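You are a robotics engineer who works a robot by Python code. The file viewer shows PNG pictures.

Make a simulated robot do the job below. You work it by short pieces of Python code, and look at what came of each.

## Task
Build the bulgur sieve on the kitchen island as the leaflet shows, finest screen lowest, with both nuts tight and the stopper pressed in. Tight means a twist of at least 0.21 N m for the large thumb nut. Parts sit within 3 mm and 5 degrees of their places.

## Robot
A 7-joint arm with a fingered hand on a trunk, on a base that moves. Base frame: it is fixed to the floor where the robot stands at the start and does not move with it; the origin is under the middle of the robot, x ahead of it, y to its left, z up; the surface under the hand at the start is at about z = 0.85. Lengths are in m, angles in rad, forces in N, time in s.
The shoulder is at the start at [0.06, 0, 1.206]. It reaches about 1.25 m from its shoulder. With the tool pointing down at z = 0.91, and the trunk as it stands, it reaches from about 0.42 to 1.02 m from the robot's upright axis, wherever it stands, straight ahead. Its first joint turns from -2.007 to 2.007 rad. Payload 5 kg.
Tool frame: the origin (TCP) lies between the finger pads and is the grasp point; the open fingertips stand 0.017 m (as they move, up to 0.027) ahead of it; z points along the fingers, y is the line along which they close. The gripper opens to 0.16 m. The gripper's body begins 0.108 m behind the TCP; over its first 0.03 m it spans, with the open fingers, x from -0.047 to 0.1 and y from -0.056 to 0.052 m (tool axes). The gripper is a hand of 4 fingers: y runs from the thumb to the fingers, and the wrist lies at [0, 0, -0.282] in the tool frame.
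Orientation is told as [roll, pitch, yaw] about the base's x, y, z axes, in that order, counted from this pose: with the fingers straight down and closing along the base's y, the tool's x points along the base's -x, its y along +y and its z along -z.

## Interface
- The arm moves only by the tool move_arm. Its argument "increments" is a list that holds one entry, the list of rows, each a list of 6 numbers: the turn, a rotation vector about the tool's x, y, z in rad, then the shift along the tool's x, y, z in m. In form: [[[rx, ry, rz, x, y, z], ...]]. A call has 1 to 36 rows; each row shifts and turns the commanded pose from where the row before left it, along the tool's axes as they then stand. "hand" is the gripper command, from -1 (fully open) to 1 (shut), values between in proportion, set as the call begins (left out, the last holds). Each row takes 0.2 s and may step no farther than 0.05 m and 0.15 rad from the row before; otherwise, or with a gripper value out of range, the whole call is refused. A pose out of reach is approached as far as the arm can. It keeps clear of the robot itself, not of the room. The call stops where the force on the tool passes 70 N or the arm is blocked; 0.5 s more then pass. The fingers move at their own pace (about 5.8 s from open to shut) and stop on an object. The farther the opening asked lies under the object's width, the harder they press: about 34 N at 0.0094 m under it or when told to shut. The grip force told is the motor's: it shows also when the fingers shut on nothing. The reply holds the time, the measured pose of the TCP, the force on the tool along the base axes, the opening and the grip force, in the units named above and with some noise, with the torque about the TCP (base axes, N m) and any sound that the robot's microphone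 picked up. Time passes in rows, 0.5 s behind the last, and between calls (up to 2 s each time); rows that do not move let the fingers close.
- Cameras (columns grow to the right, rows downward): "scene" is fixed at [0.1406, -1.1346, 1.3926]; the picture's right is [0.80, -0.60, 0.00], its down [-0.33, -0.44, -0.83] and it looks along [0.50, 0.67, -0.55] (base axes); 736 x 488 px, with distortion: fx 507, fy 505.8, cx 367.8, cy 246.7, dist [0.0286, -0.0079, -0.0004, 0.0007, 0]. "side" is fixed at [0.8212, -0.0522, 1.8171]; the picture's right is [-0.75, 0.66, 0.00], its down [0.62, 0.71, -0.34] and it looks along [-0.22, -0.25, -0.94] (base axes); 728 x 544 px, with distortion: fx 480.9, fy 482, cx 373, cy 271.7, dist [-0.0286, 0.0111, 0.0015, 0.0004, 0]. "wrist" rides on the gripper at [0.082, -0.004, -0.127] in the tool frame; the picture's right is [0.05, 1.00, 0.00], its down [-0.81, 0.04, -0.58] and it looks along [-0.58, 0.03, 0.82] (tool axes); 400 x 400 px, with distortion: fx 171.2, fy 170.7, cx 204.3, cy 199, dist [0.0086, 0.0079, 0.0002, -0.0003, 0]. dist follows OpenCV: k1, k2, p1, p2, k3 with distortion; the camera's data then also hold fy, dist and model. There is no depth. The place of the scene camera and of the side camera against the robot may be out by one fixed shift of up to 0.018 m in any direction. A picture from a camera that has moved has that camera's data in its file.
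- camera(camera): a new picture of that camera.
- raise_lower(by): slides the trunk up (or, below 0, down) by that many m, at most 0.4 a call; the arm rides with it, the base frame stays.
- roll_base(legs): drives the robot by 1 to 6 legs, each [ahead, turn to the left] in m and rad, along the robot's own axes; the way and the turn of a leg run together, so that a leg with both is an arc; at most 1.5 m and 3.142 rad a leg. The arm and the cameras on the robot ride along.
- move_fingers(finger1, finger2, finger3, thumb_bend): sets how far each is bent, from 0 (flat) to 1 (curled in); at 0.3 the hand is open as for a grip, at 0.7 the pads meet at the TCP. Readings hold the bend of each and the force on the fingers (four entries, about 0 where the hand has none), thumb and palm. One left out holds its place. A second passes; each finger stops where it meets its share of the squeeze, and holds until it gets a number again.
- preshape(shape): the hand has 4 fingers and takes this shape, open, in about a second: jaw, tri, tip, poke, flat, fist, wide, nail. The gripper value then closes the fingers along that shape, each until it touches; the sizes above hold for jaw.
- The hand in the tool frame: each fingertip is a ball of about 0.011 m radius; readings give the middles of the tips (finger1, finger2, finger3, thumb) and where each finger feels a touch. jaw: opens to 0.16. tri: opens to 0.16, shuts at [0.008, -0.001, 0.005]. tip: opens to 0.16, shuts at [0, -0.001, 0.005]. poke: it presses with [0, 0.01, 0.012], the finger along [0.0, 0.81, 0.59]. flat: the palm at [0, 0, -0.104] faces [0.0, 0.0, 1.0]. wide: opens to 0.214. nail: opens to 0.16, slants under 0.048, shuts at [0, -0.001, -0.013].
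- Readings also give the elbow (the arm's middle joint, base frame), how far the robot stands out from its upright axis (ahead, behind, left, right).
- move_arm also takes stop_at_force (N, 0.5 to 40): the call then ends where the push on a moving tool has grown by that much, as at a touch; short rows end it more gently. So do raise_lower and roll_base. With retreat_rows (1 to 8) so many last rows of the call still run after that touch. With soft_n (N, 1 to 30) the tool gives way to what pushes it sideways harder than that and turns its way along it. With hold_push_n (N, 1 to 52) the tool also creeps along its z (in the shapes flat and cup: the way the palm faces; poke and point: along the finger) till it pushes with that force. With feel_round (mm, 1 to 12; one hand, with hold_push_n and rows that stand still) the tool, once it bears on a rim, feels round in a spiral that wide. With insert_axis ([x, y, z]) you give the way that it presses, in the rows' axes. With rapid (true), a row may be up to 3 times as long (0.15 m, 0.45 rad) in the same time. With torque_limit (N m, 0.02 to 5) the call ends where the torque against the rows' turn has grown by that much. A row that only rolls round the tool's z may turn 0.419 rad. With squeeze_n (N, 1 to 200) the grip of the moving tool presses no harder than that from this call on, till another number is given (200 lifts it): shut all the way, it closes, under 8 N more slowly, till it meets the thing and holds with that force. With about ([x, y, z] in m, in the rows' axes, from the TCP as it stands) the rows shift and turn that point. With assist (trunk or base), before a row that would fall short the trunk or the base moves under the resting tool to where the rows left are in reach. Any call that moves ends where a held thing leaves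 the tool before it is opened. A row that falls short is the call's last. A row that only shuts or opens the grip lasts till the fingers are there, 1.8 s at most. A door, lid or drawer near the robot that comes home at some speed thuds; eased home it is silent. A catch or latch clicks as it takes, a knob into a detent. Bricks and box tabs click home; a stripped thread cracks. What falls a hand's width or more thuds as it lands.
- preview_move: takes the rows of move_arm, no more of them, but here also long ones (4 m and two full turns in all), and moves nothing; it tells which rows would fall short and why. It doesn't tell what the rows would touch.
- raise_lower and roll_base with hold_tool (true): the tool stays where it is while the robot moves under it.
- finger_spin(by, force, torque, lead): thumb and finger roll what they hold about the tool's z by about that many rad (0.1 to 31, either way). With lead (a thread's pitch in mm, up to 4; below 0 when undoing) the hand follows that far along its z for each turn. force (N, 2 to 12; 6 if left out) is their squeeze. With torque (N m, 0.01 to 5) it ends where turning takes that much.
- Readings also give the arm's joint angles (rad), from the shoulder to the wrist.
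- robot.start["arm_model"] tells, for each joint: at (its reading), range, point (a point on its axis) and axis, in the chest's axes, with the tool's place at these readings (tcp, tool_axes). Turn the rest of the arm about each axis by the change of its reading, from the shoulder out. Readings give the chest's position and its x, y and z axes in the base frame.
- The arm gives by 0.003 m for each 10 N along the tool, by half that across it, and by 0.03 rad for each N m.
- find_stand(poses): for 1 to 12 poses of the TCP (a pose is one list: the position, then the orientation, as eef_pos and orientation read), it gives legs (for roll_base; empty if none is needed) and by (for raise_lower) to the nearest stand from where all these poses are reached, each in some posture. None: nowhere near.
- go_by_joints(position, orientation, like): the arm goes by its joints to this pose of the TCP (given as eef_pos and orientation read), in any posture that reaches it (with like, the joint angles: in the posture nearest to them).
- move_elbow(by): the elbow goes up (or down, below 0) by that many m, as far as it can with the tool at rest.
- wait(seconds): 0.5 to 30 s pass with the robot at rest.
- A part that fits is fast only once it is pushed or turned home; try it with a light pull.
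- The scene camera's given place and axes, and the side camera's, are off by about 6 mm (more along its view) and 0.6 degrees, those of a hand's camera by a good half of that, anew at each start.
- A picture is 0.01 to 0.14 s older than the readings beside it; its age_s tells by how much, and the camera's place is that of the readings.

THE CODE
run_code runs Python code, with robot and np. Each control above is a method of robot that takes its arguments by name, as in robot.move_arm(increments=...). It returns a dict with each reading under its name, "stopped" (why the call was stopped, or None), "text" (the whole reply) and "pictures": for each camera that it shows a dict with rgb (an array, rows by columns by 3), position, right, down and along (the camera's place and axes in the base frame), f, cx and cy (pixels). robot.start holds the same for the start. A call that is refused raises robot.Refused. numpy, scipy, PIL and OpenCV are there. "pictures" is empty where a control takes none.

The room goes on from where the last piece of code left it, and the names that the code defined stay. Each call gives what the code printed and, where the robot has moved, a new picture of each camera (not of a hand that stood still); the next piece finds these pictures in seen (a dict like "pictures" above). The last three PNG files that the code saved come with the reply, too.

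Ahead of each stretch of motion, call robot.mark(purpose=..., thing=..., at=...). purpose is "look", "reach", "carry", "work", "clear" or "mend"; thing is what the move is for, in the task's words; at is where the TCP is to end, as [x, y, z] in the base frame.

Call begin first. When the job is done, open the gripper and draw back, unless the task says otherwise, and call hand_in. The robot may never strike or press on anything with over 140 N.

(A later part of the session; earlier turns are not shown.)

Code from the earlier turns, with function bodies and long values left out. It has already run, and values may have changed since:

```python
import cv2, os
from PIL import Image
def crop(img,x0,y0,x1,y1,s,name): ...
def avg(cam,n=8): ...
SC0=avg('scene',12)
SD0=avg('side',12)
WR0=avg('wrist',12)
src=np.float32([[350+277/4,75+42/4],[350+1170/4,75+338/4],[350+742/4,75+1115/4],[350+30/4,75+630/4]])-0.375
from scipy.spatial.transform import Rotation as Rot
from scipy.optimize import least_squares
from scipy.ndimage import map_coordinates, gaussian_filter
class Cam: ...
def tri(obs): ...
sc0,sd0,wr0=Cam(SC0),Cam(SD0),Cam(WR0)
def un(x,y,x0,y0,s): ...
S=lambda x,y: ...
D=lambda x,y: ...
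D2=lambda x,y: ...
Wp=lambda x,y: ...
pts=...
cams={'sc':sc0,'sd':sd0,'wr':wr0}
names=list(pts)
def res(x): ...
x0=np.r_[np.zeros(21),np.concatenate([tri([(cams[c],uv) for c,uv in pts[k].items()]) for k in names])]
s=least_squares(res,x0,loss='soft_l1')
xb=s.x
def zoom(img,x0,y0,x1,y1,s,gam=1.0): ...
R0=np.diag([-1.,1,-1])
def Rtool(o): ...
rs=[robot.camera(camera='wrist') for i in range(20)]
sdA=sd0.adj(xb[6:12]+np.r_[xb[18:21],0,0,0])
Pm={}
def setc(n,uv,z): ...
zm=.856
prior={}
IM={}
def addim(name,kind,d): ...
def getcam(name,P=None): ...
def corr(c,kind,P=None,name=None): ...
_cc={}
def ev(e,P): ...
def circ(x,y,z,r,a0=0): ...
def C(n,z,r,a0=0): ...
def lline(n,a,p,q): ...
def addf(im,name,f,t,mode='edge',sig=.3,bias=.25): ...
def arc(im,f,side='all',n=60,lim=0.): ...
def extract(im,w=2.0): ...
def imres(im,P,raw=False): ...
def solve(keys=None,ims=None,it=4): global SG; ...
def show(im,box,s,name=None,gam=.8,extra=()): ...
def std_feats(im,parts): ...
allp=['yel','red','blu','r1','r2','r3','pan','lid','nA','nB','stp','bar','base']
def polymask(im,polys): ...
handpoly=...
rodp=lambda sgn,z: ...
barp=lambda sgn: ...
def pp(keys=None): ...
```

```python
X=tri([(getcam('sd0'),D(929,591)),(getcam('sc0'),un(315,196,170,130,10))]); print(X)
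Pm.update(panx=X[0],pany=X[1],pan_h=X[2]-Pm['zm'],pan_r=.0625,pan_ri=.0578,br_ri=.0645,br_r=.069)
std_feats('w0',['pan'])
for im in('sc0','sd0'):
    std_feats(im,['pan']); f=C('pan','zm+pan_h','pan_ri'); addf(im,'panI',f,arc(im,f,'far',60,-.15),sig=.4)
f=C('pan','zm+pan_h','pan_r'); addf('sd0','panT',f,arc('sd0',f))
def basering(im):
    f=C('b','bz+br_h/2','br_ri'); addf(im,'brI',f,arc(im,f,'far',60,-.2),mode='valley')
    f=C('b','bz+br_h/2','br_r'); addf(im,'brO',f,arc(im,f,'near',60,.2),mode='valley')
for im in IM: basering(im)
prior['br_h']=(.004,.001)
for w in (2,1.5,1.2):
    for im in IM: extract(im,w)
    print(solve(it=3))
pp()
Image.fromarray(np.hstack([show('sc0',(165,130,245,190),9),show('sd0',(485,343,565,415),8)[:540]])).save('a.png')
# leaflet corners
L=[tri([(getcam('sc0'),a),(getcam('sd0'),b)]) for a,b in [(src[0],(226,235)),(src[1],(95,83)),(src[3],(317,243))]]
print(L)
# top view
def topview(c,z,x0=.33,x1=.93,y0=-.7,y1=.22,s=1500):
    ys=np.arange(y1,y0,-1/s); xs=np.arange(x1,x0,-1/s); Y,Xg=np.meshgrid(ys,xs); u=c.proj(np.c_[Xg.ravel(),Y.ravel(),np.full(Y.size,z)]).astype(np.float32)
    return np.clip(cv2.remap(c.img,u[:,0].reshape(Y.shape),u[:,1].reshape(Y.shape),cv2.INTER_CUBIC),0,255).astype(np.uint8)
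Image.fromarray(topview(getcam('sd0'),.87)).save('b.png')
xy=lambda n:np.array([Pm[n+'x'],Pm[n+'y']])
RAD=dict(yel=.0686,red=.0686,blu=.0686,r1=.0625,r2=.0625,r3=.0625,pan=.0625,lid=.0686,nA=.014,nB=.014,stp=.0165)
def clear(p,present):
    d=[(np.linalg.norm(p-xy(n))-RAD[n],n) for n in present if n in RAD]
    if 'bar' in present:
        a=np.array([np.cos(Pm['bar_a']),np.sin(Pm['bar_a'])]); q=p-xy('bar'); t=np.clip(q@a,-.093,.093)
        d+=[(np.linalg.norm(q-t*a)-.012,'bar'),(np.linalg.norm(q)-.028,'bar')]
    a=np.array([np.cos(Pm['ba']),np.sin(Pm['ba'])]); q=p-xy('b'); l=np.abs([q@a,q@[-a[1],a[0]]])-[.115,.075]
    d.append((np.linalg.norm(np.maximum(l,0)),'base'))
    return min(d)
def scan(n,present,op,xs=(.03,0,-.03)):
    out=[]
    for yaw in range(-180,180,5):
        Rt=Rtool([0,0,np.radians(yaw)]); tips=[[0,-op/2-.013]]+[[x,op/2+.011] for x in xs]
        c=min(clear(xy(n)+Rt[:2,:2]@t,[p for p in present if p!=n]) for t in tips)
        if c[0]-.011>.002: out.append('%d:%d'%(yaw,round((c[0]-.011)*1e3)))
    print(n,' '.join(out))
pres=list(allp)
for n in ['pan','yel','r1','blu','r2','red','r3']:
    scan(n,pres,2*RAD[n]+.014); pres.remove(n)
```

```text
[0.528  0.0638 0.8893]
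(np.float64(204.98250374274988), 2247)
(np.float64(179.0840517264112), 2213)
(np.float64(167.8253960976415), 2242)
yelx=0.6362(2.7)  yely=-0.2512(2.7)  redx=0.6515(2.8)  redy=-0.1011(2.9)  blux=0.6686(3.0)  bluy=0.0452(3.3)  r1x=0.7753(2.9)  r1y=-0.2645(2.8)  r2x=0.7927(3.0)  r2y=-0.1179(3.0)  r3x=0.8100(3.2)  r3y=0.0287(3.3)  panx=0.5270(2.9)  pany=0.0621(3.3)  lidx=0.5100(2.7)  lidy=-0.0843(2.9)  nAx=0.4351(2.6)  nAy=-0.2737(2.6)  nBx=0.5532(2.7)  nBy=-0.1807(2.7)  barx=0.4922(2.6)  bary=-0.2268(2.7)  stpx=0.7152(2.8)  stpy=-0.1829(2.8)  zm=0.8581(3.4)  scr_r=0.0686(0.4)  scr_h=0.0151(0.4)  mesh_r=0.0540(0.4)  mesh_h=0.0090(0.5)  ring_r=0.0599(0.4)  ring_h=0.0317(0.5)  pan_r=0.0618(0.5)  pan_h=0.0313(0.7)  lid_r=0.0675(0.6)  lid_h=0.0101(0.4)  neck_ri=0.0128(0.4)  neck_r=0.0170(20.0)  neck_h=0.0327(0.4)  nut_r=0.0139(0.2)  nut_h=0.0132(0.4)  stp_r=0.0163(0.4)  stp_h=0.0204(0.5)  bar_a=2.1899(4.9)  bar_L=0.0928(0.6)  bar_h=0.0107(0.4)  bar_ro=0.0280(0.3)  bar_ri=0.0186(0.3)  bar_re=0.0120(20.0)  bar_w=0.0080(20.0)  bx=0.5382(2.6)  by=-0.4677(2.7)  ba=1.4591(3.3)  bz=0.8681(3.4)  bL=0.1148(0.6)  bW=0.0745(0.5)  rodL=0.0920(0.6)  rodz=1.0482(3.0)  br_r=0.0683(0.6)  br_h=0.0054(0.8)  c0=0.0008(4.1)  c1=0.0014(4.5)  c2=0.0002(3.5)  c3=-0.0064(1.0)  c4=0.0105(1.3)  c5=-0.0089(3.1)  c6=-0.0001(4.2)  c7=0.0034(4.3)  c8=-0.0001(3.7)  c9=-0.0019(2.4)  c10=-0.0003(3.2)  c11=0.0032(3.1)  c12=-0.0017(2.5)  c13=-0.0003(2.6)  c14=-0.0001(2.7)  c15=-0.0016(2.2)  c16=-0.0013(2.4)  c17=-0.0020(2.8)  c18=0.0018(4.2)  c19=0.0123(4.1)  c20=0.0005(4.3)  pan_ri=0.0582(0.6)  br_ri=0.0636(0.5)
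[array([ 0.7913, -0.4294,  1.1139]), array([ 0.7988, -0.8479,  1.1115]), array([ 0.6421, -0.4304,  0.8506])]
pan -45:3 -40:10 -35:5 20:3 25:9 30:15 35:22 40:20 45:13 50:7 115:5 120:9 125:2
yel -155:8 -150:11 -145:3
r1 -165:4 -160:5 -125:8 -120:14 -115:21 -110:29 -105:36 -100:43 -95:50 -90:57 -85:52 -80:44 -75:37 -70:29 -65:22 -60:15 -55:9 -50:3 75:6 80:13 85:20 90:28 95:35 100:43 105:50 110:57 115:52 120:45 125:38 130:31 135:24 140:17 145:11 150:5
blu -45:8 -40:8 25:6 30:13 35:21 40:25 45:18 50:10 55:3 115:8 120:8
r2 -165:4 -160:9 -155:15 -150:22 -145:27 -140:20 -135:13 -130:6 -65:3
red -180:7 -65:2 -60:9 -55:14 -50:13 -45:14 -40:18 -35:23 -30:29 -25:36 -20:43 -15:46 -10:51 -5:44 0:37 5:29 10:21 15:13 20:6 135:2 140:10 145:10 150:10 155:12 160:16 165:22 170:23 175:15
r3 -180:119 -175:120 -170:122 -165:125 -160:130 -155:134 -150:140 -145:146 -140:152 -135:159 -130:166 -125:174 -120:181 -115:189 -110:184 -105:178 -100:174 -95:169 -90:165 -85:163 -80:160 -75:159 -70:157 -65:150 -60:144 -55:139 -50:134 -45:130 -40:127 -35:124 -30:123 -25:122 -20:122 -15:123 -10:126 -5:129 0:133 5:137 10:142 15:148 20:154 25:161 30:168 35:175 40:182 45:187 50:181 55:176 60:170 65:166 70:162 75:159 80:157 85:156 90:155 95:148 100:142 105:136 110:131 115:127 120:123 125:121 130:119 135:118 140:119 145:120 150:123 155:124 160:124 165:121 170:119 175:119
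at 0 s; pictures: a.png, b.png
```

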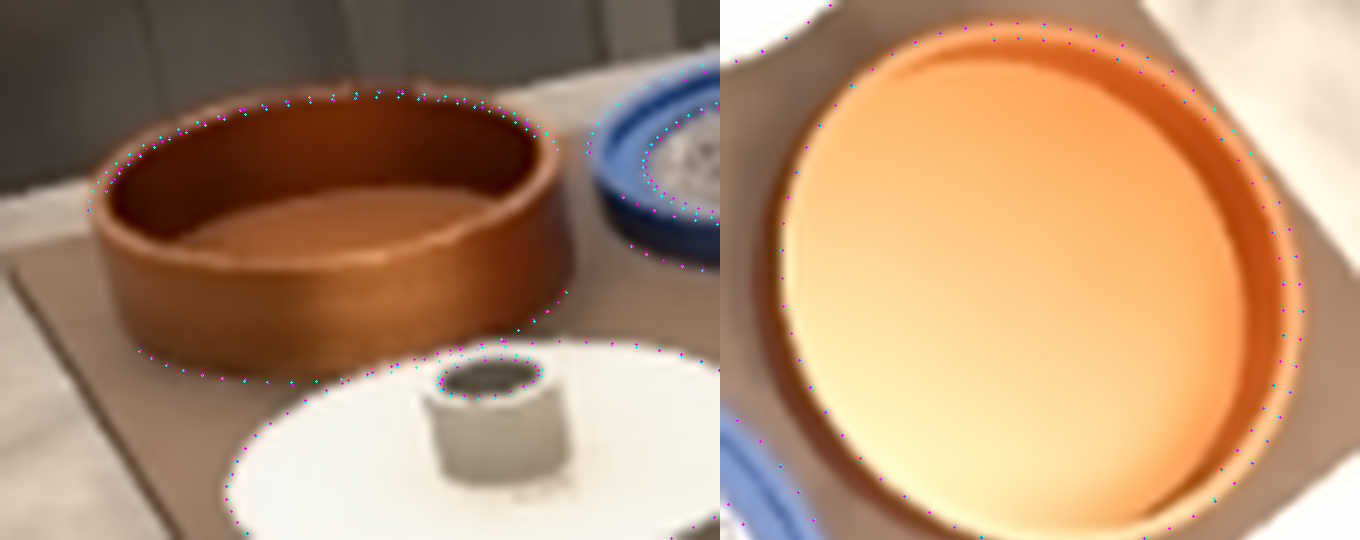

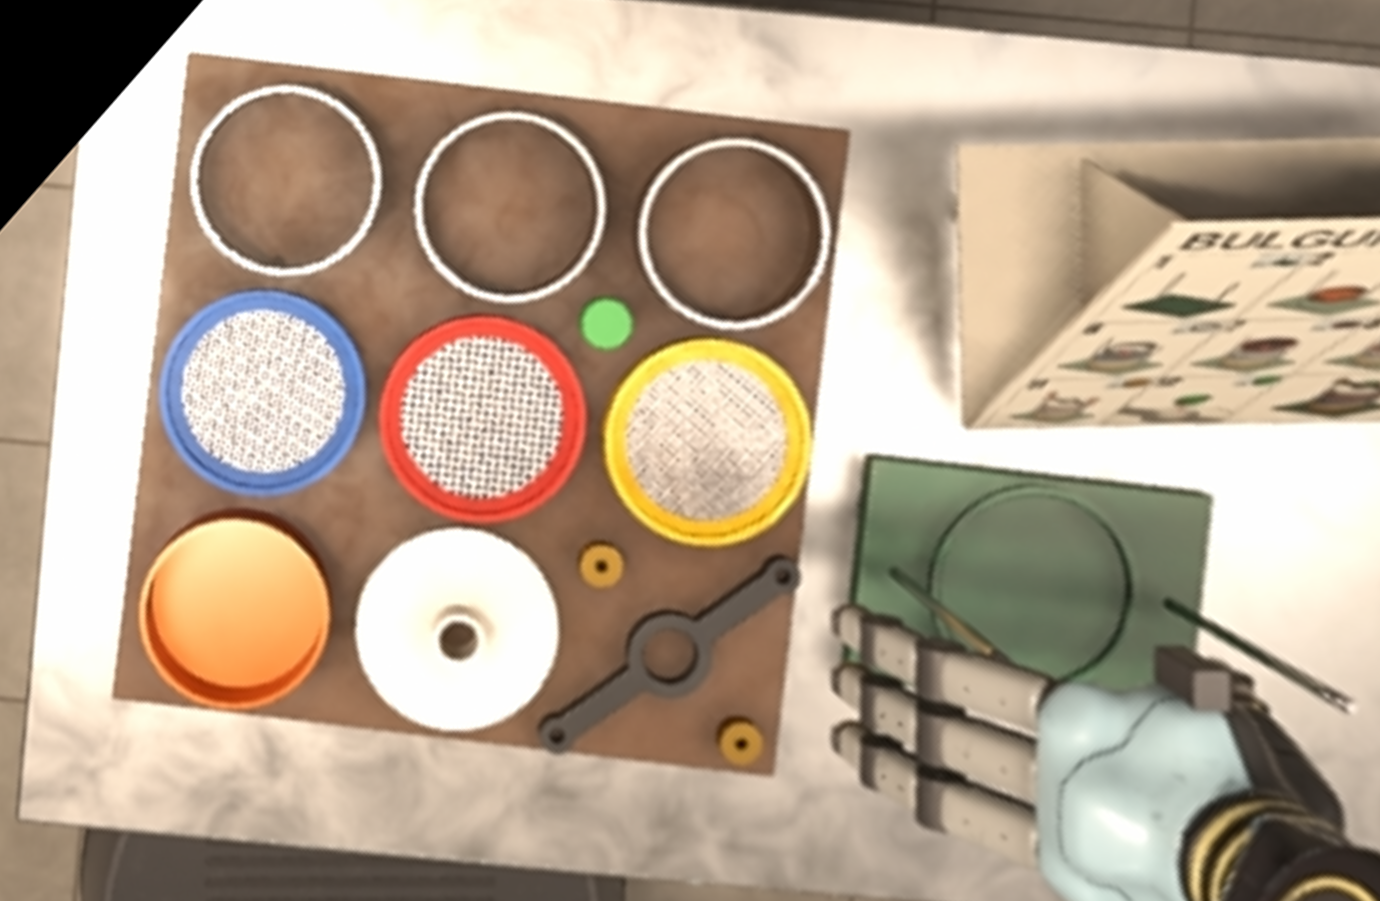

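```python
Image.fromarray(np.hstack([zoom(SC0['rgb'],205,0,345,150,6,.55),zoom(SD0['rgb'],300,70,440,220,6,.8)])).save('a.png')
p0=np.array(robot.start['eef_pos']); Rs=Rtool(robot.start['orientation'])
for z in (1.2,1.225,1.25,1.275):
    print(z,(getcam('sd0').onz([(332,153),(403,97)],z)-p0)@Rs, getcam('sc0').proj(getcam('sd0').onz([(332,153),(403,97)],z)))
ST=dict(p=p0.copy(),R=Rs.copy())
def rows_from(poses,p=None,R=None):
    p=ST['p'] if p is None else p; R=ST['R'] if R is None else R; rows=[]
    for q,Q in poses:
        rows.append([float(v) for v in np.r_[Rot.from_matrix(R.T@Q).as_rotvec(),R.T@(np.array(q)-p)]]); p,R=np.array(q),Q
    return rows
RY=lambda deg:Rtool([0,0,np.radians(deg)])
seq=[((.527,.062,1.0),-40),((.527,.062,.89),-40),((.538,-.468,1.1),-59),((.538,-.468,.9),-59),((.538,-.468,1.1),-59),((.636,-.251,.88),-150),((.538,-.468,1.1),-133),((.538,-.468,.92),-133),((.81,.029,1.0),-100),((.81,.029,.89),-100),((.435,-.274,.88),-100)]
r=robot.preview_move(increments=[rows_from([(q,RY(a)) for q,a in seq])]); print(r['text'])
```

```text
1.2 [[-0.0447 -0.0147 -0.1101]
 [ 0.1054 -0.0208 -0.1101]] [[316.1706  46.9067]
 [231.0648  62.7138]]
1.225 [[-0.0537 -0.0004 -0.1351]
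 [ 0.0903 -0.0064 -0.1351]] [[315.1736  28.0093]
 [233.6898  41.2001]]
1.25 [[-0.0628  0.0138 -0.1601]
 [ 0.0751  0.0081 -0.1601]] [[314.1728   9.0627]
 [236.2891  19.8141]]
1.275 [[-0.0719  0.028  -0.1851]
 [ 0.06    0.0225 -0.1851]] [[313.1684  -9.9351]
 [238.8641  -1.4485]]
every row is in reach
fingertips at the last pose, as now bent (base frame): [[0.529, -0.259, 0.873], [0.524, -0.289, 0.873], [0.519, -0.318, 0.872], [0.345, -0.257, 0.875]]
at 0 s; pictures: scene, wrist, side, a.png
```

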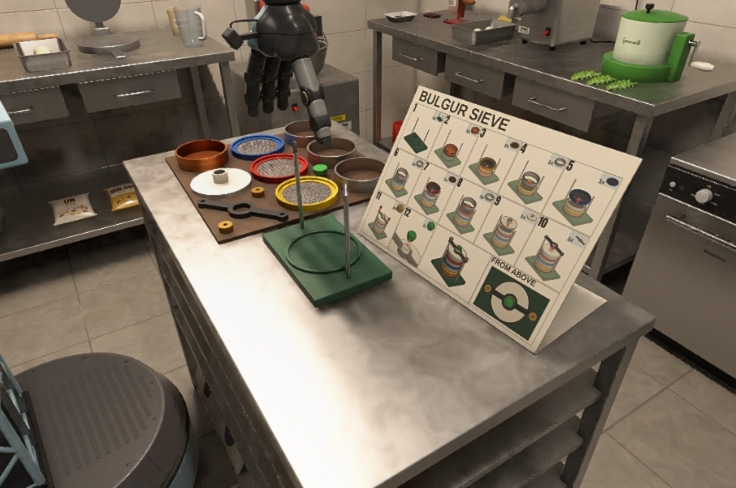

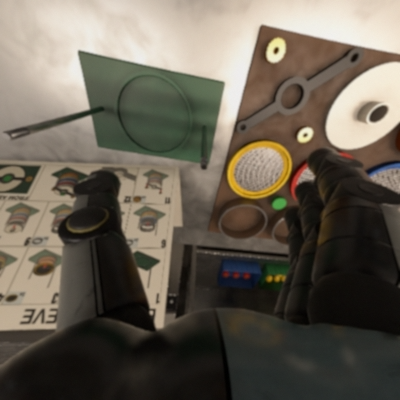

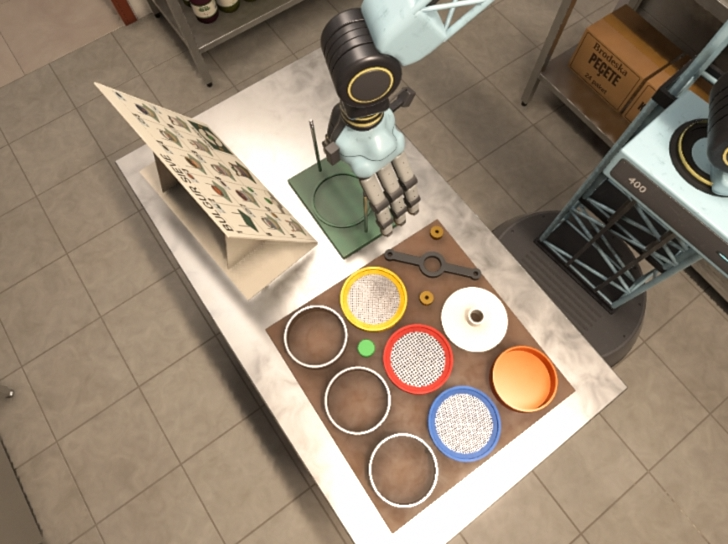

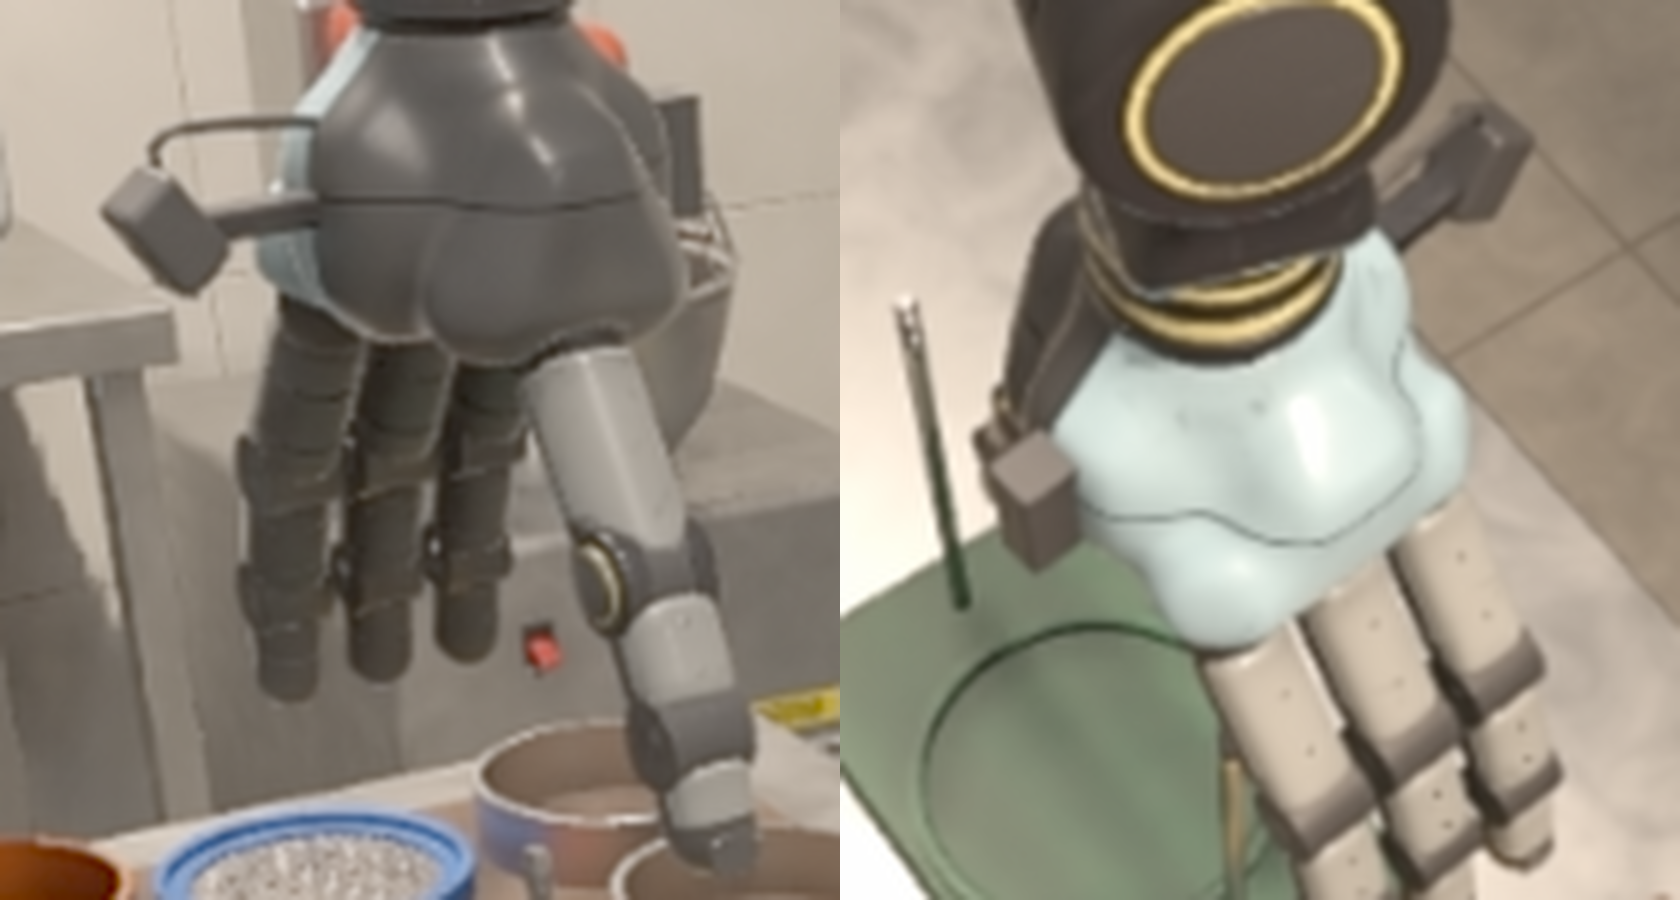

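```python
def ballring(c,X,r=.011,n=24):
    v=X-c.p; v/=np.linalg.norm(v); a=np.cross(v,[.3,.2,1]); a/=np.linalg.norm(a); b=np.cross(v,a); t=np.linspace(0,2*np.pi,n,endpoint=False)
    return X+r*(np.outer(np.cos(t),a)+np.outer(np.sin(t),b))
def tipsW(r): return np.array(r['eef_pos'])+np.array(r['fingertips'])@Rtool(r['orientation']).T
tw=tipsW(robot.start)
a=show(getcam('sc0'),(235,85,345,150),10,gam=.55,extra=[ballring(getcam('sc0'),X) for X in tw])
b=show(getcam('sd0'),(370,185,430,250),10,extra=[ballring(getcam('sd0'),X) for X in tw])
Image.fromarray(np.hstack([a,b])).save('a.png')
show(getcam('w0'),(50,120,400,260),4,'b.png',gam=.55,extra=[ballring(getcam('w0'),X) for X in tw])
from scipy.interpolate import BSpline
from scipy.spatial.transform import Slerp
def plan(wps,R1=None,vmax=.045,wmax=.13,blend=.05,rot=(0,1),acc=.015):
    """rounded polyline from the commanded pose through wps; the turn runs over the share rot of the way"""
    P=[ST['p']]+[np.array(w,float) for w in wps]; pts=[P[0]]
    for i in range(1,len(P)-1):
        a,b,c=P[i-1],P[i],P[i+1]; la,lc=np.linalg.norm(a-b),np.linalg.norm(c-b); bl=blend[i-1] if hasattr(blend,'__len__') else blend
        A=b+(a-b)/la*min(bl,la*(.5 if i>1 else .8)); Cc=b+(c-b)/lc*min(bl,lc*(.5 if i<len(P)-2 else .8))
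        for t in np.linspace(0,1,20): pts.append((1-t)**2*A+2*t*(1-t)*b+t*t*Cc)
    pts.append(P[-1]); pts=np.array(pts); s=np.r_[0,np.cumsum(np.linalg.norm(np.diff(pts,axis=0),axis=1)+1e-9)]; L=s[-1]
    R1=ST['R'] if R1 is None else R1; rv=Rot.from_matrix(ST['R'].T@R1).as_rotvec(); ang=np.linalg.norm(rv)
    u=np.linspace(0,1,1001); g=np.clip((u-rot[0])/(rot[1]-rot[0]),0,1)
    dg=np.minimum(1,np.minimum(g,1-g)/.2); g=np.cumsum(dg); g/=g[-1]
    e=np.r_[0,np.cumsum(((L*np.diff(u)/vmax)**4+(ang*np.diff(g)/wmax)**4)**.25)]; E=e[-1]
    k=max(1,vmax/acc); n=1
    while True:
        i=np.arange(n); v=np.minimum(1,np.minimum(i+1,n-i)/k)
        if v.sum()>=E: break
        n+=1
    ee=np.cumsum(v)/v.sum()*E; uu=np.interp(ee,e,u)
    return [(np.array([np.interp(x*L,s,pts[:,j]) for j in range(3)]),ST['R']@Rot.from_rotvec(rv*np.interp(x,u,g)).as_matrix()) for x in uu]
LOG=[]
def brief(r):
    print('t',r['clock'],'stop',r['stopped'],'pos',r['eef_pos'],'rpy°',np.round(np.degrees(r['orientation']),2),'F',r['force'],'M',r['moment'],'w',r['grip_width'],'gf',r['grasp_force'])
def sync(r): ST['p']=np.array(r['eef_pos']); ST['R']=Rtool(r['orientation'])
def run(poses,w=None,still=0,full=False,**k):
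    global LAST
    rows=rows_from(poses)+[[0.]*6]*still
    if w is not None: k['hand']=float(np.clip(1-2*w/.16,-1,1))
    r=robot.move_arm(increments=[rows],**k); LOG.append({a:b for a,b in r.items() if a!='pictures'}); LAST=r
    if r['stopped'] or 'hold_push_n' in k or 'soft_n' in k: sync(r)
    elif poses: ST['p'],ST['R']=poses[-1][0].copy(),poses[-1][1].copy()
    print(r['text']) if full else brief(r)
    return r
def yawof(R): return np.degrees(Rot.from_matrix(R@R0).as_euler('xyz')[2])
ps=plan([(.54,-.15,1.095),(Pm['panx'],Pm['pany'],1.02),(Pm['panx'],Pm['pany'],.945)],RY(-40),blend=.08,rot=(0,.8))
for p,R in ps: print(p,round(yawof(R),1))
```

```text
[ 0.5529 -0.3586  1.0902] -0.2
[ 0.5511 -0.3295  1.0909] -1.5
[ 0.5485 -0.2873  1.0919] -5.7
[ 0.546  -0.2465  1.0928] -10.8
[ 0.5434 -0.2057  1.0931] -15.8
[ 0.5409 -0.1651  1.0899] -20.8
[ 0.5385 -0.1249  1.0828] -25.9
[ 0.5361 -0.0855  1.072 ] -30.9
[ 0.5337 -0.0469  1.0585] -35.9
[ 0.5312 -0.0064  1.0441] -39.3
[0.5289 0.0316 1.0229] -40.0
[0.5273 0.0573 0.9882] -40.0
[0.527  0.0621 0.9596] -40.0
[0.527  0.0621 0.945 ] -40.0
at 0 s; pictures: a.png, b.png
```

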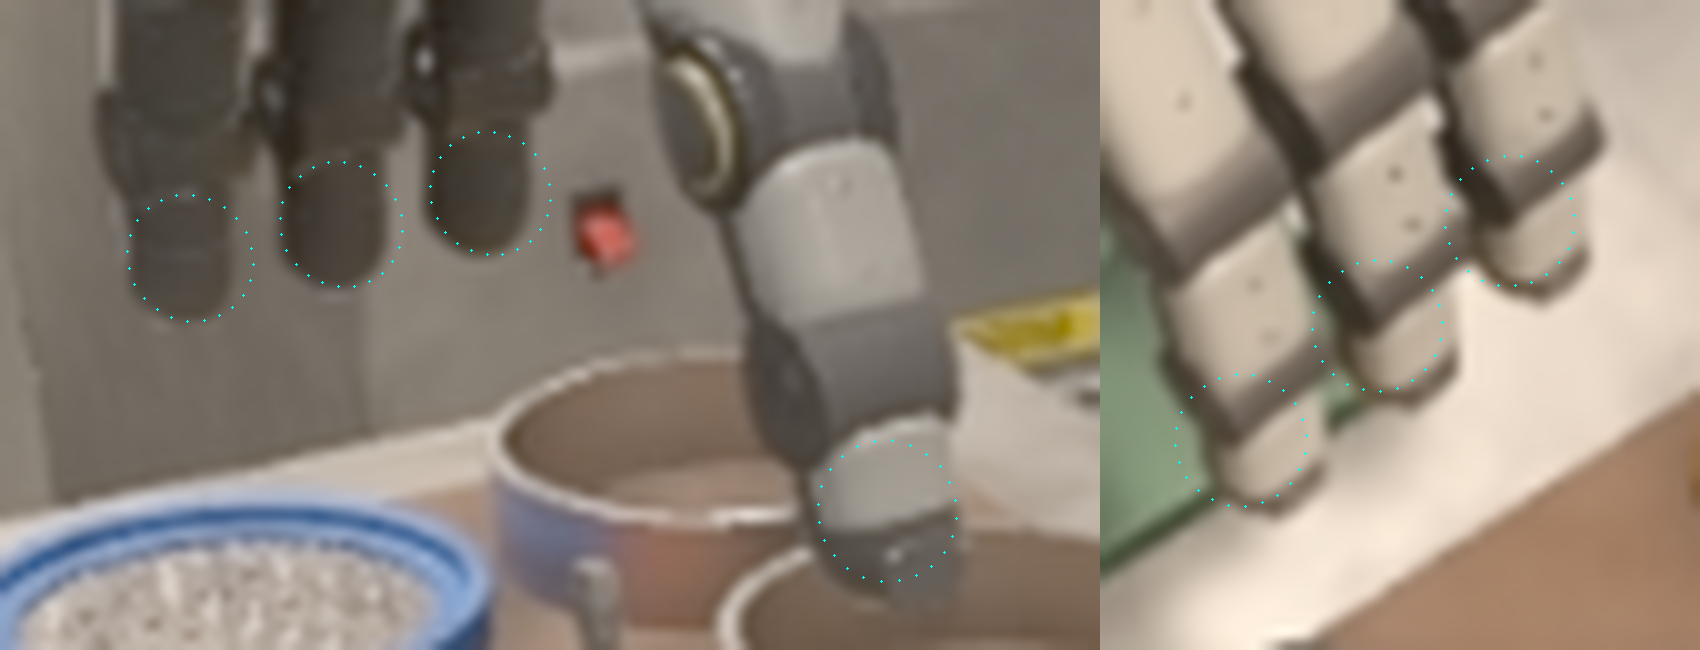

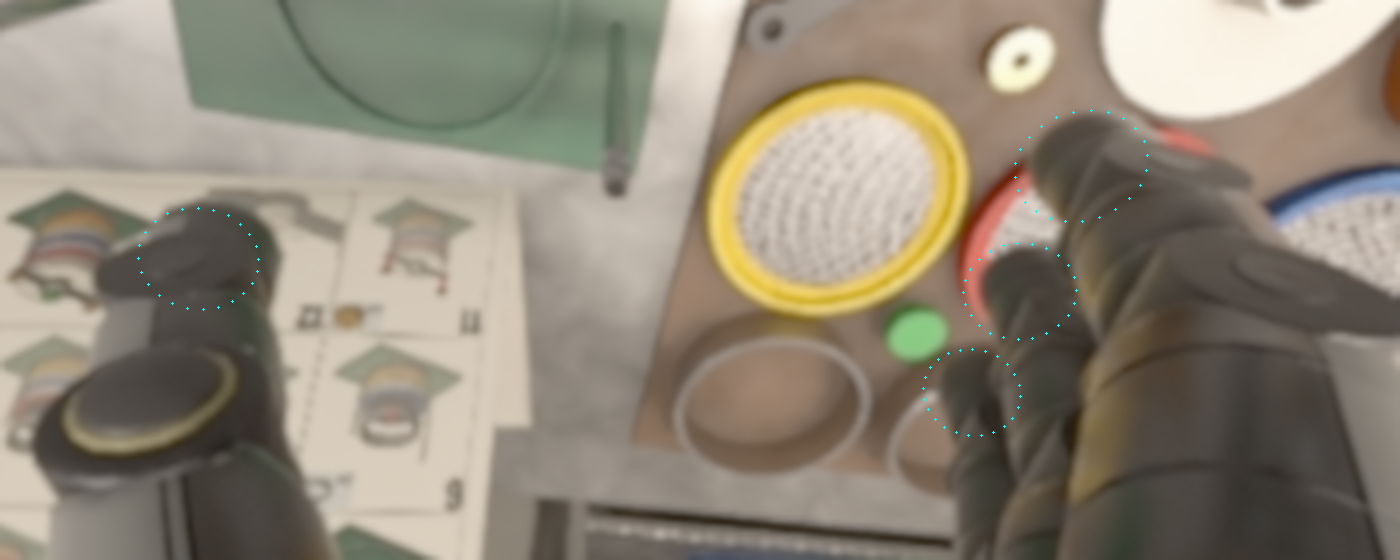

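```python
robot.mark(purpose='reach',thing='copper bottom pan of the sieve',at=[Pm['panx'],Pm['pany'],.891])
r=run(ps,w=.143,full=True)
def snap(tag,n=6,which=('wr','sd','sc')):
    out={}
    for k,c in(('wr','wrist'),('sd','side'),('sc','scene')):
        if k in which: out[k]=avg(c,n)
    SN[tag]=out; out['r']={a:b for a,b in LAST.items() if a!='pictures'}; out['cmd']=(ST['p'].copy(),ST['R'].copy()); return out
SN={}
s1=snap('1')
print(r['pictures'].keys(), s1['wr']['position'], r['pictures']['wrist']['position'] if 'wrist' in r['pictures'] else None)
print(ST)
```

```text
clock: 3.3
eef_pos: [0.5267, 0.0624, 0.945]
orientation: [0.0, 0.001, -0.694]
force: [-0.1, 0.2, 0.0]
moment: [0.03, 0.0, -0.04]
grip_width: 0.1412
grasp_force: 0.0
shape: jaw
bend: [0.34, 0.34, 0.34, 0.35]
finger forces: [0.1, 0.1, 0.0, 0.0, 0.0, 0.0]
fingertips: [[0.0309, 0.081, 0.0062], [-0.0002, 0.082, 0.0052], [-0.0306, 0.0816, 0.0066], [0.0, -0.084, 0.0044]]
joint angles: [0.166, 0.473, 0.34, 2.302, -0.379, 0.419, -0.387]
elbow: [0.3228, -0.0315, 1.6288]
joints allow a turn about the tool's z of: [4.887, -3.316]
trunk travel left (down, up): [-0.561, 0.429]
robot x, y, heading: [0.0006, -0.0003, 0.002]
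stands out: [0.622, 0.31, 0.35, 0.35]
chest position: [-0.0012, 0.0006, 1.206]
chest axes: [[1.0, 0.0001, -0.0001], [-0.0001, 1.0, 0.0001], [0.0001, -0.0001, 1.0]]
dict_keys([]) [0.4616 0.1119 1.0719] None
{'p': array([0.527 , 0.0621, 0.945 ]), 'R': array([[-0.766 ,  0.6428,  0.    ],
       [ 0.6428,  0.766 ,  0.    ],
       [ 0.    ,  0.    , -1.    ]])}
at 3 s; pictures: scene, wrist, side
```

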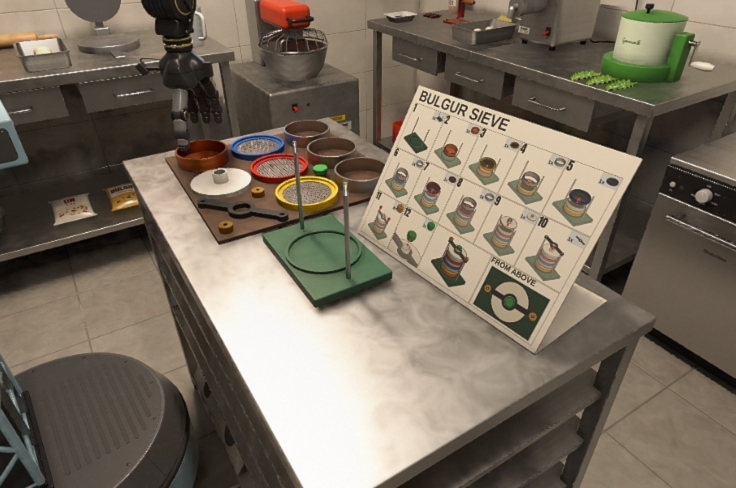

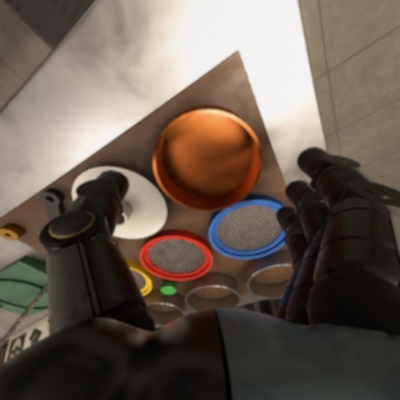

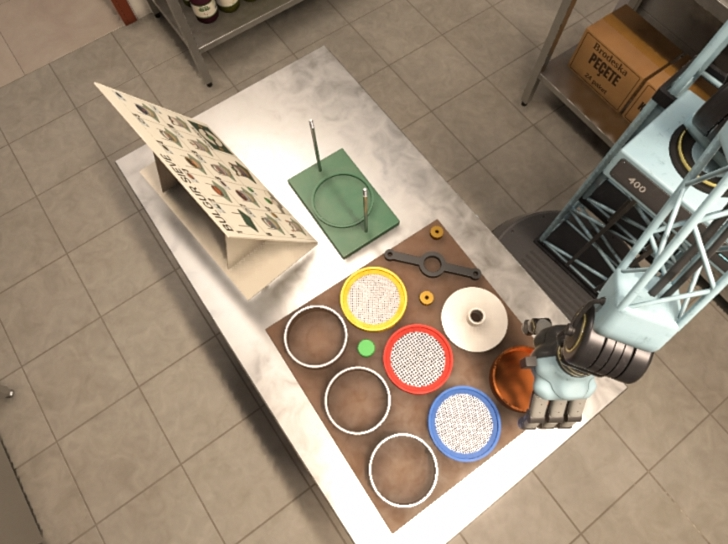

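```python
def handmask(im,r,grow=0.):
    c=getcam(im); p=np.array(r['eef_pos']); R=Rtool(r['orientation']); m=np.zeros(c.img.shape[:2],np.uint8)
    def ball(Xt,rad):
        X=p+R@np.array(Xt)
        if (X-c.p)@c.R[:,2]>rad*1.2: cv2.fillConvexPoly(m,np.int32(np.round(np.clip(c.proj(ballring(c,X,rad+grow)),-3000,3000))),1)
    for i,t in enumerate(r['fingertips']):
        t=np.array(t); sg=-1 if i==3 else 1; root=np.array([t[0] if i<3 else 0,sg*.04,-.11])
        kn=np.array([t[0],t[1]+sg*.003,t[2]-.025]); mid=(kn+root)/2+[0,sg*(.012+.02*(1-min(1,abs(t[1])/.09))),0]
        for A,B,ra,rb in((t,kn,.014,.019),(kn,mid,.019,.021),(mid,root,.021,.02)):
            for u in np.linspace(0,1,10): ball(A+u*(B-A),ra+u*(rb-ra)+(.002 if i==3 else 0))
    if IM[im]['kind']=='wr': m[295:]=1
    else:
        for z in np.linspace(-.13,-.34,10): ball([0,0,z],.07)
        ball([.09,0,-.13],.035)
    IM[im]['mask']=m>0
addim('w1','wr',s1['wr']); handmask('w1',s1['r'])
std_feats('w1',['pan','lid','red','blu','stp','r2','r3','nA'])
f=C('pan','zm+pan_h','pan_r'); addf('w1','panT',f,arc('w1',f)); f=C('pan','zm+pan_h','pan_ri'); addf('w1','panI',f,arc('w1',f,'far',60,-.15),sig=.4)
addim('sd1','sd',s1['sd']); handmask('sd1',s1['r']); std_feats('sd1',['base','lid']); basering('sd1')
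for w in (3,2,1.5):
    for im in ('w1','sd1'): extract(im,w)
    print(solve(it=3))
pp(); print(imres('w1',Pm,True)); print(imres('sd1',Pm,True)); pp([k for k in Pm if '_e' in k])
show('w1',(0,80,330,330),4,'a.png'); show('sd1',(280,110,410,265),7,'b.png',extra=[rodp('+','rodz')(Pm,np.zeros(1)),rodp('-','rodz')(Pm,np.zeros(1))]);
```

```text
(np.float64(243.65226474404773), 2824)
(np.float64(223.01653925870028), 2849)
(np.float64(218.01866530199288), 2843)
yelx=0.6376(1.6)  yely=-0.2540(1.5)  redx=0.6532(1.5)  redy=-0.1044(1.4)  blux=0.6708(1.5)  bluy=0.0415(1.4)  r1x=0.7764(1.4)  r1y=-0.2677(1.3)  r2x=0.7940(1.3)  r2y=-0.1214(1.2)  r3x=0.8117(1.3)  r3y=0.0247(1.2)  panx=0.5299(1.8)  pany=0.0588(1.7)  lidx=0.5122(1.8)  lidy=-0.0873(1.6)  nAx=0.4371(2.0)  nAy=-0.2758(1.8)  nBx=0.5550(1.7)  nBy=-0.1834(1.6)  barx=0.4942(1.9)  bary=-0.2293(1.7)  stpx=0.7166(1.4)  stpy=-0.1861(1.3)  zm=0.8597(2.9)  scr_r=0.0685(0.3)  scr_h=0.0152(0.4)  mesh_r=0.0537(0.3)  mesh_h=0.0086(0.4)  ring_r=0.0599(0.3)  ring_h=0.0312(0.4)  pan_r=0.0617(0.3)  pan_h=0.0316(0.5)  lid_r=0.0674(0.4)  lid_h=0.0101(0.3)  neck_ri=0.0126(0.3)  neck_r=0.0170(20.0)  neck_h=0.0326(0.3)  nut_r=0.0139(0.2)  nut_h=0.0130(0.3)  stp_r=0.0164(0.3)  stp_h=0.0201(0.4)  bar_a=2.1870(4.5)  bar_L=0.0925(0.4)  bar_h=0.0106(0.4)  bar_ro=0.0279(0.3)  bar_ri=0.0186(0.3)  bar_re=0.0120(20.0)  bar_w=0.0080(20.0)  bx=0.5393(2.0)  by=-0.4695(1.8)  ba=1.4565(2.7)  bz=0.8695(2.9)  bL=0.1145(0.4)  bW=0.0743(0.3)  rodL=0.0917(0.4)  rodz=1.0490(2.9)  br_r=0.0681(0.4)  br_h=0.0055(0.7)  c0=0.0009(3.9)  c1=0.0037(3.8)  c2=0.0005(3.4)  c3=-0.0059(1.0)  c4=0.0113(1.2)  c5=-0.0115(2.5)  c6=0.0002(3.8)  c7=0.0006(3.6)  c8=-0.0005(3.5)  c9=-0.0017(2.0)  c10=-0.0004(2.7)  c11=0.0005(2.5)  c12=-0.0039(1.8)  c13=0.0012(2.3)  c14=0.0008(2.5)  c15=-0.0002(1.6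)  c16=-0.0023(1.7)  c17=-0.0003(2.1)  c18=0.0028(3.9)  c19=0.0111(3.8)  c20=-0.0001(4.1)  pan_ri=0.0583(0.4)  br_ri=0.0634(0.4)
[('lidT', 40, 0.29, 0.14), ('neckI', 6, -0.29, 0.07), ('redT', 35, 0.19, 0.15), ('redB', 14, -0.2, 0.07), ('redTn', 15, 0.3, 0.15), ('redM', 60, -0.3, 0.14), ('bluT', 24, 0.19, 0.08), ('bluB', 5, -0.1, 0.15), ('bluTn', 13, 0.2, 0.15), ('bluM', 47, -0.2, 0.15), ('stpT', 24, 0.54, 0.21), ('r2T', 21, 0.3, 0.15), ('r3T', 18, 0.3, 0.16), ('nAT', 7, 0.02, 0.06), ('nAB', 5, 0.02, 0.16), ('panT', 44, 0.05, 0.26), ('panI', 29, 0.22, 0.34)]
[('be0', 24, 0.09, 0.07), ('be1', 24, -0.09, 0.14), ('lidT', 60, -0.0, 0.15), ('neckI', 20, -0.09, 0.14), ('brI', 24, 0.0, 0.14), ('brO', 19, 0.0, 0.15)]
w0_e0=0.0001(0.4)  w0_e1=0.0000(0.4)  w0_e2=0.0002(0.4)  w0_e3=0.0002(0.9)  w0_e4=-0.0005(0.9)  w0_e5=-0.0006(0.8)  w1_e0=-0.0001(0.4)  w1_e1=-0.0000(0.4)  w1_e2=-0.0002(0.4)  w1_e3=0.0001(0.9)  w1_e4=0.0005(0.9)  w1_e5=0.0006(0.8)
at 3 s; pictures: a.png, b.png
```

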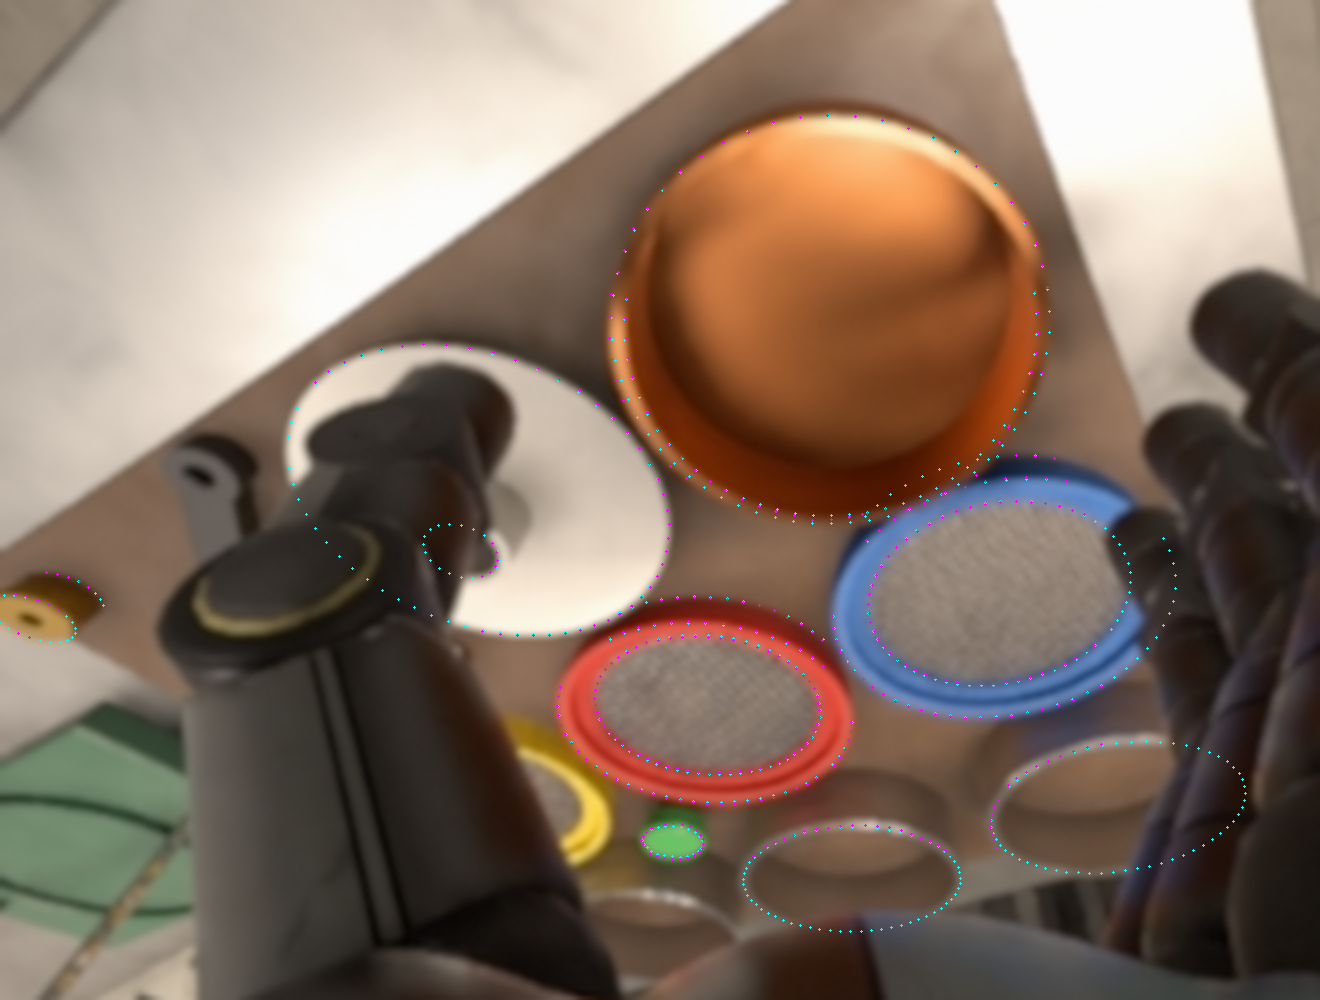

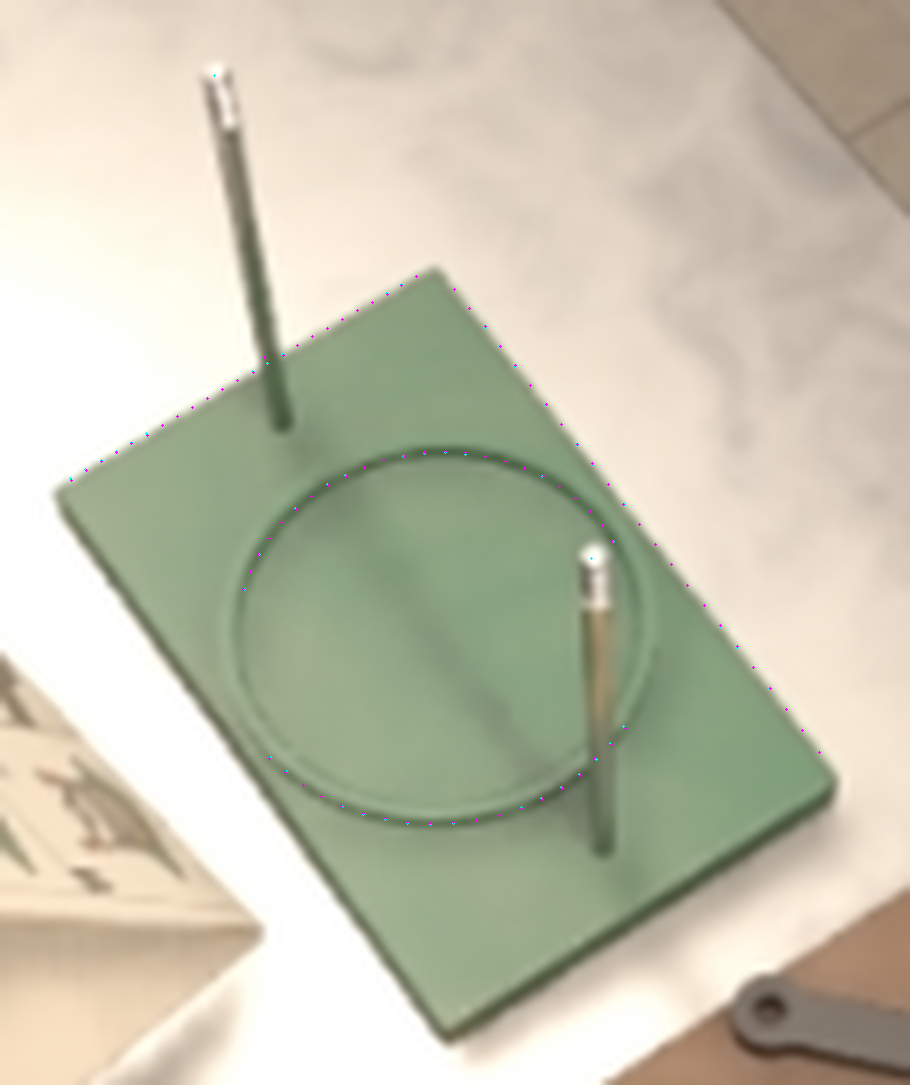

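```python
g=[.5295,.0595,.8855]
robot.mark(purpose='reach',thing='copper bottom pan of the sieve',at=g)
r=run(plan([g],vmax=.025,acc=.0125))
if not r['stopped'] and np.linalg.norm(r['force'])<3:
    r=run([],w=0,still=2,squeeze_n=12,full=True)
s2=snap('2')
```

```text
t 4.6 stop None pos [0.53, 0.0584, 0.8852] rpy° [ -0.06   0.11 -39.88] F [0.1, -0.6, 0.1] M [0.01, 0.0, 0.01] w 0.1412 gf 0.1
clock: 7.1
eef_pos: [0.5302, 0.0584, 0.8849]
orientation: [0.001, 0.002, -0.696]
force: [-0.5, 0.1, -0.6]
mean force: [0.13, 0.07, 0.08]
moment: [0.02, -0.01, -0.02]
grip_width: 0.1087
grasp_force: 12.0
shape: jaw
bend: [0.44, 0.41, 0.45, 0.42]
finger forces: [4.9, 3.8, 4.8, 0.0, 13.5, 0.1]
fingertips: [[0.03, 0.0621, 0.0063], [0.0004, 0.069, 0.0066], [-0.0294, 0.061, 0.0067], [0.0006, -0.073, 0.0038]]
touch: [[0.0274, 0.0536, 0.0056], [-0.0007, 0.0617, 0.0065], [-0.0259, 0.0539, 0.0061], [0.0004, -0.0628, 0.0003]]
joint angles: [0.082, 0.592, 0.234, 2.293, -0.454, 0.297, -0.326]
elbow: [0.3766, -0.0147, 1.5989]
joints allow a turn about the tool's z of: [4.887, -3.316]
trunk travel left (down, up): [-0.561, 0.429]
robot x, y, heading: [0.0006, -0.0003, 0.002]
stands out: [0.621, 0.31, 0.35, 0.35]
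chest position: [-0.0011, 0.0008, 1.2059]
chest axes: [[1.0, 0.0, -0.0002], [0.0, 1.0, -0.0001], [0.0002, 0.0001, 1.0]]
at 7 s; pictures: scene, wrist, side
```

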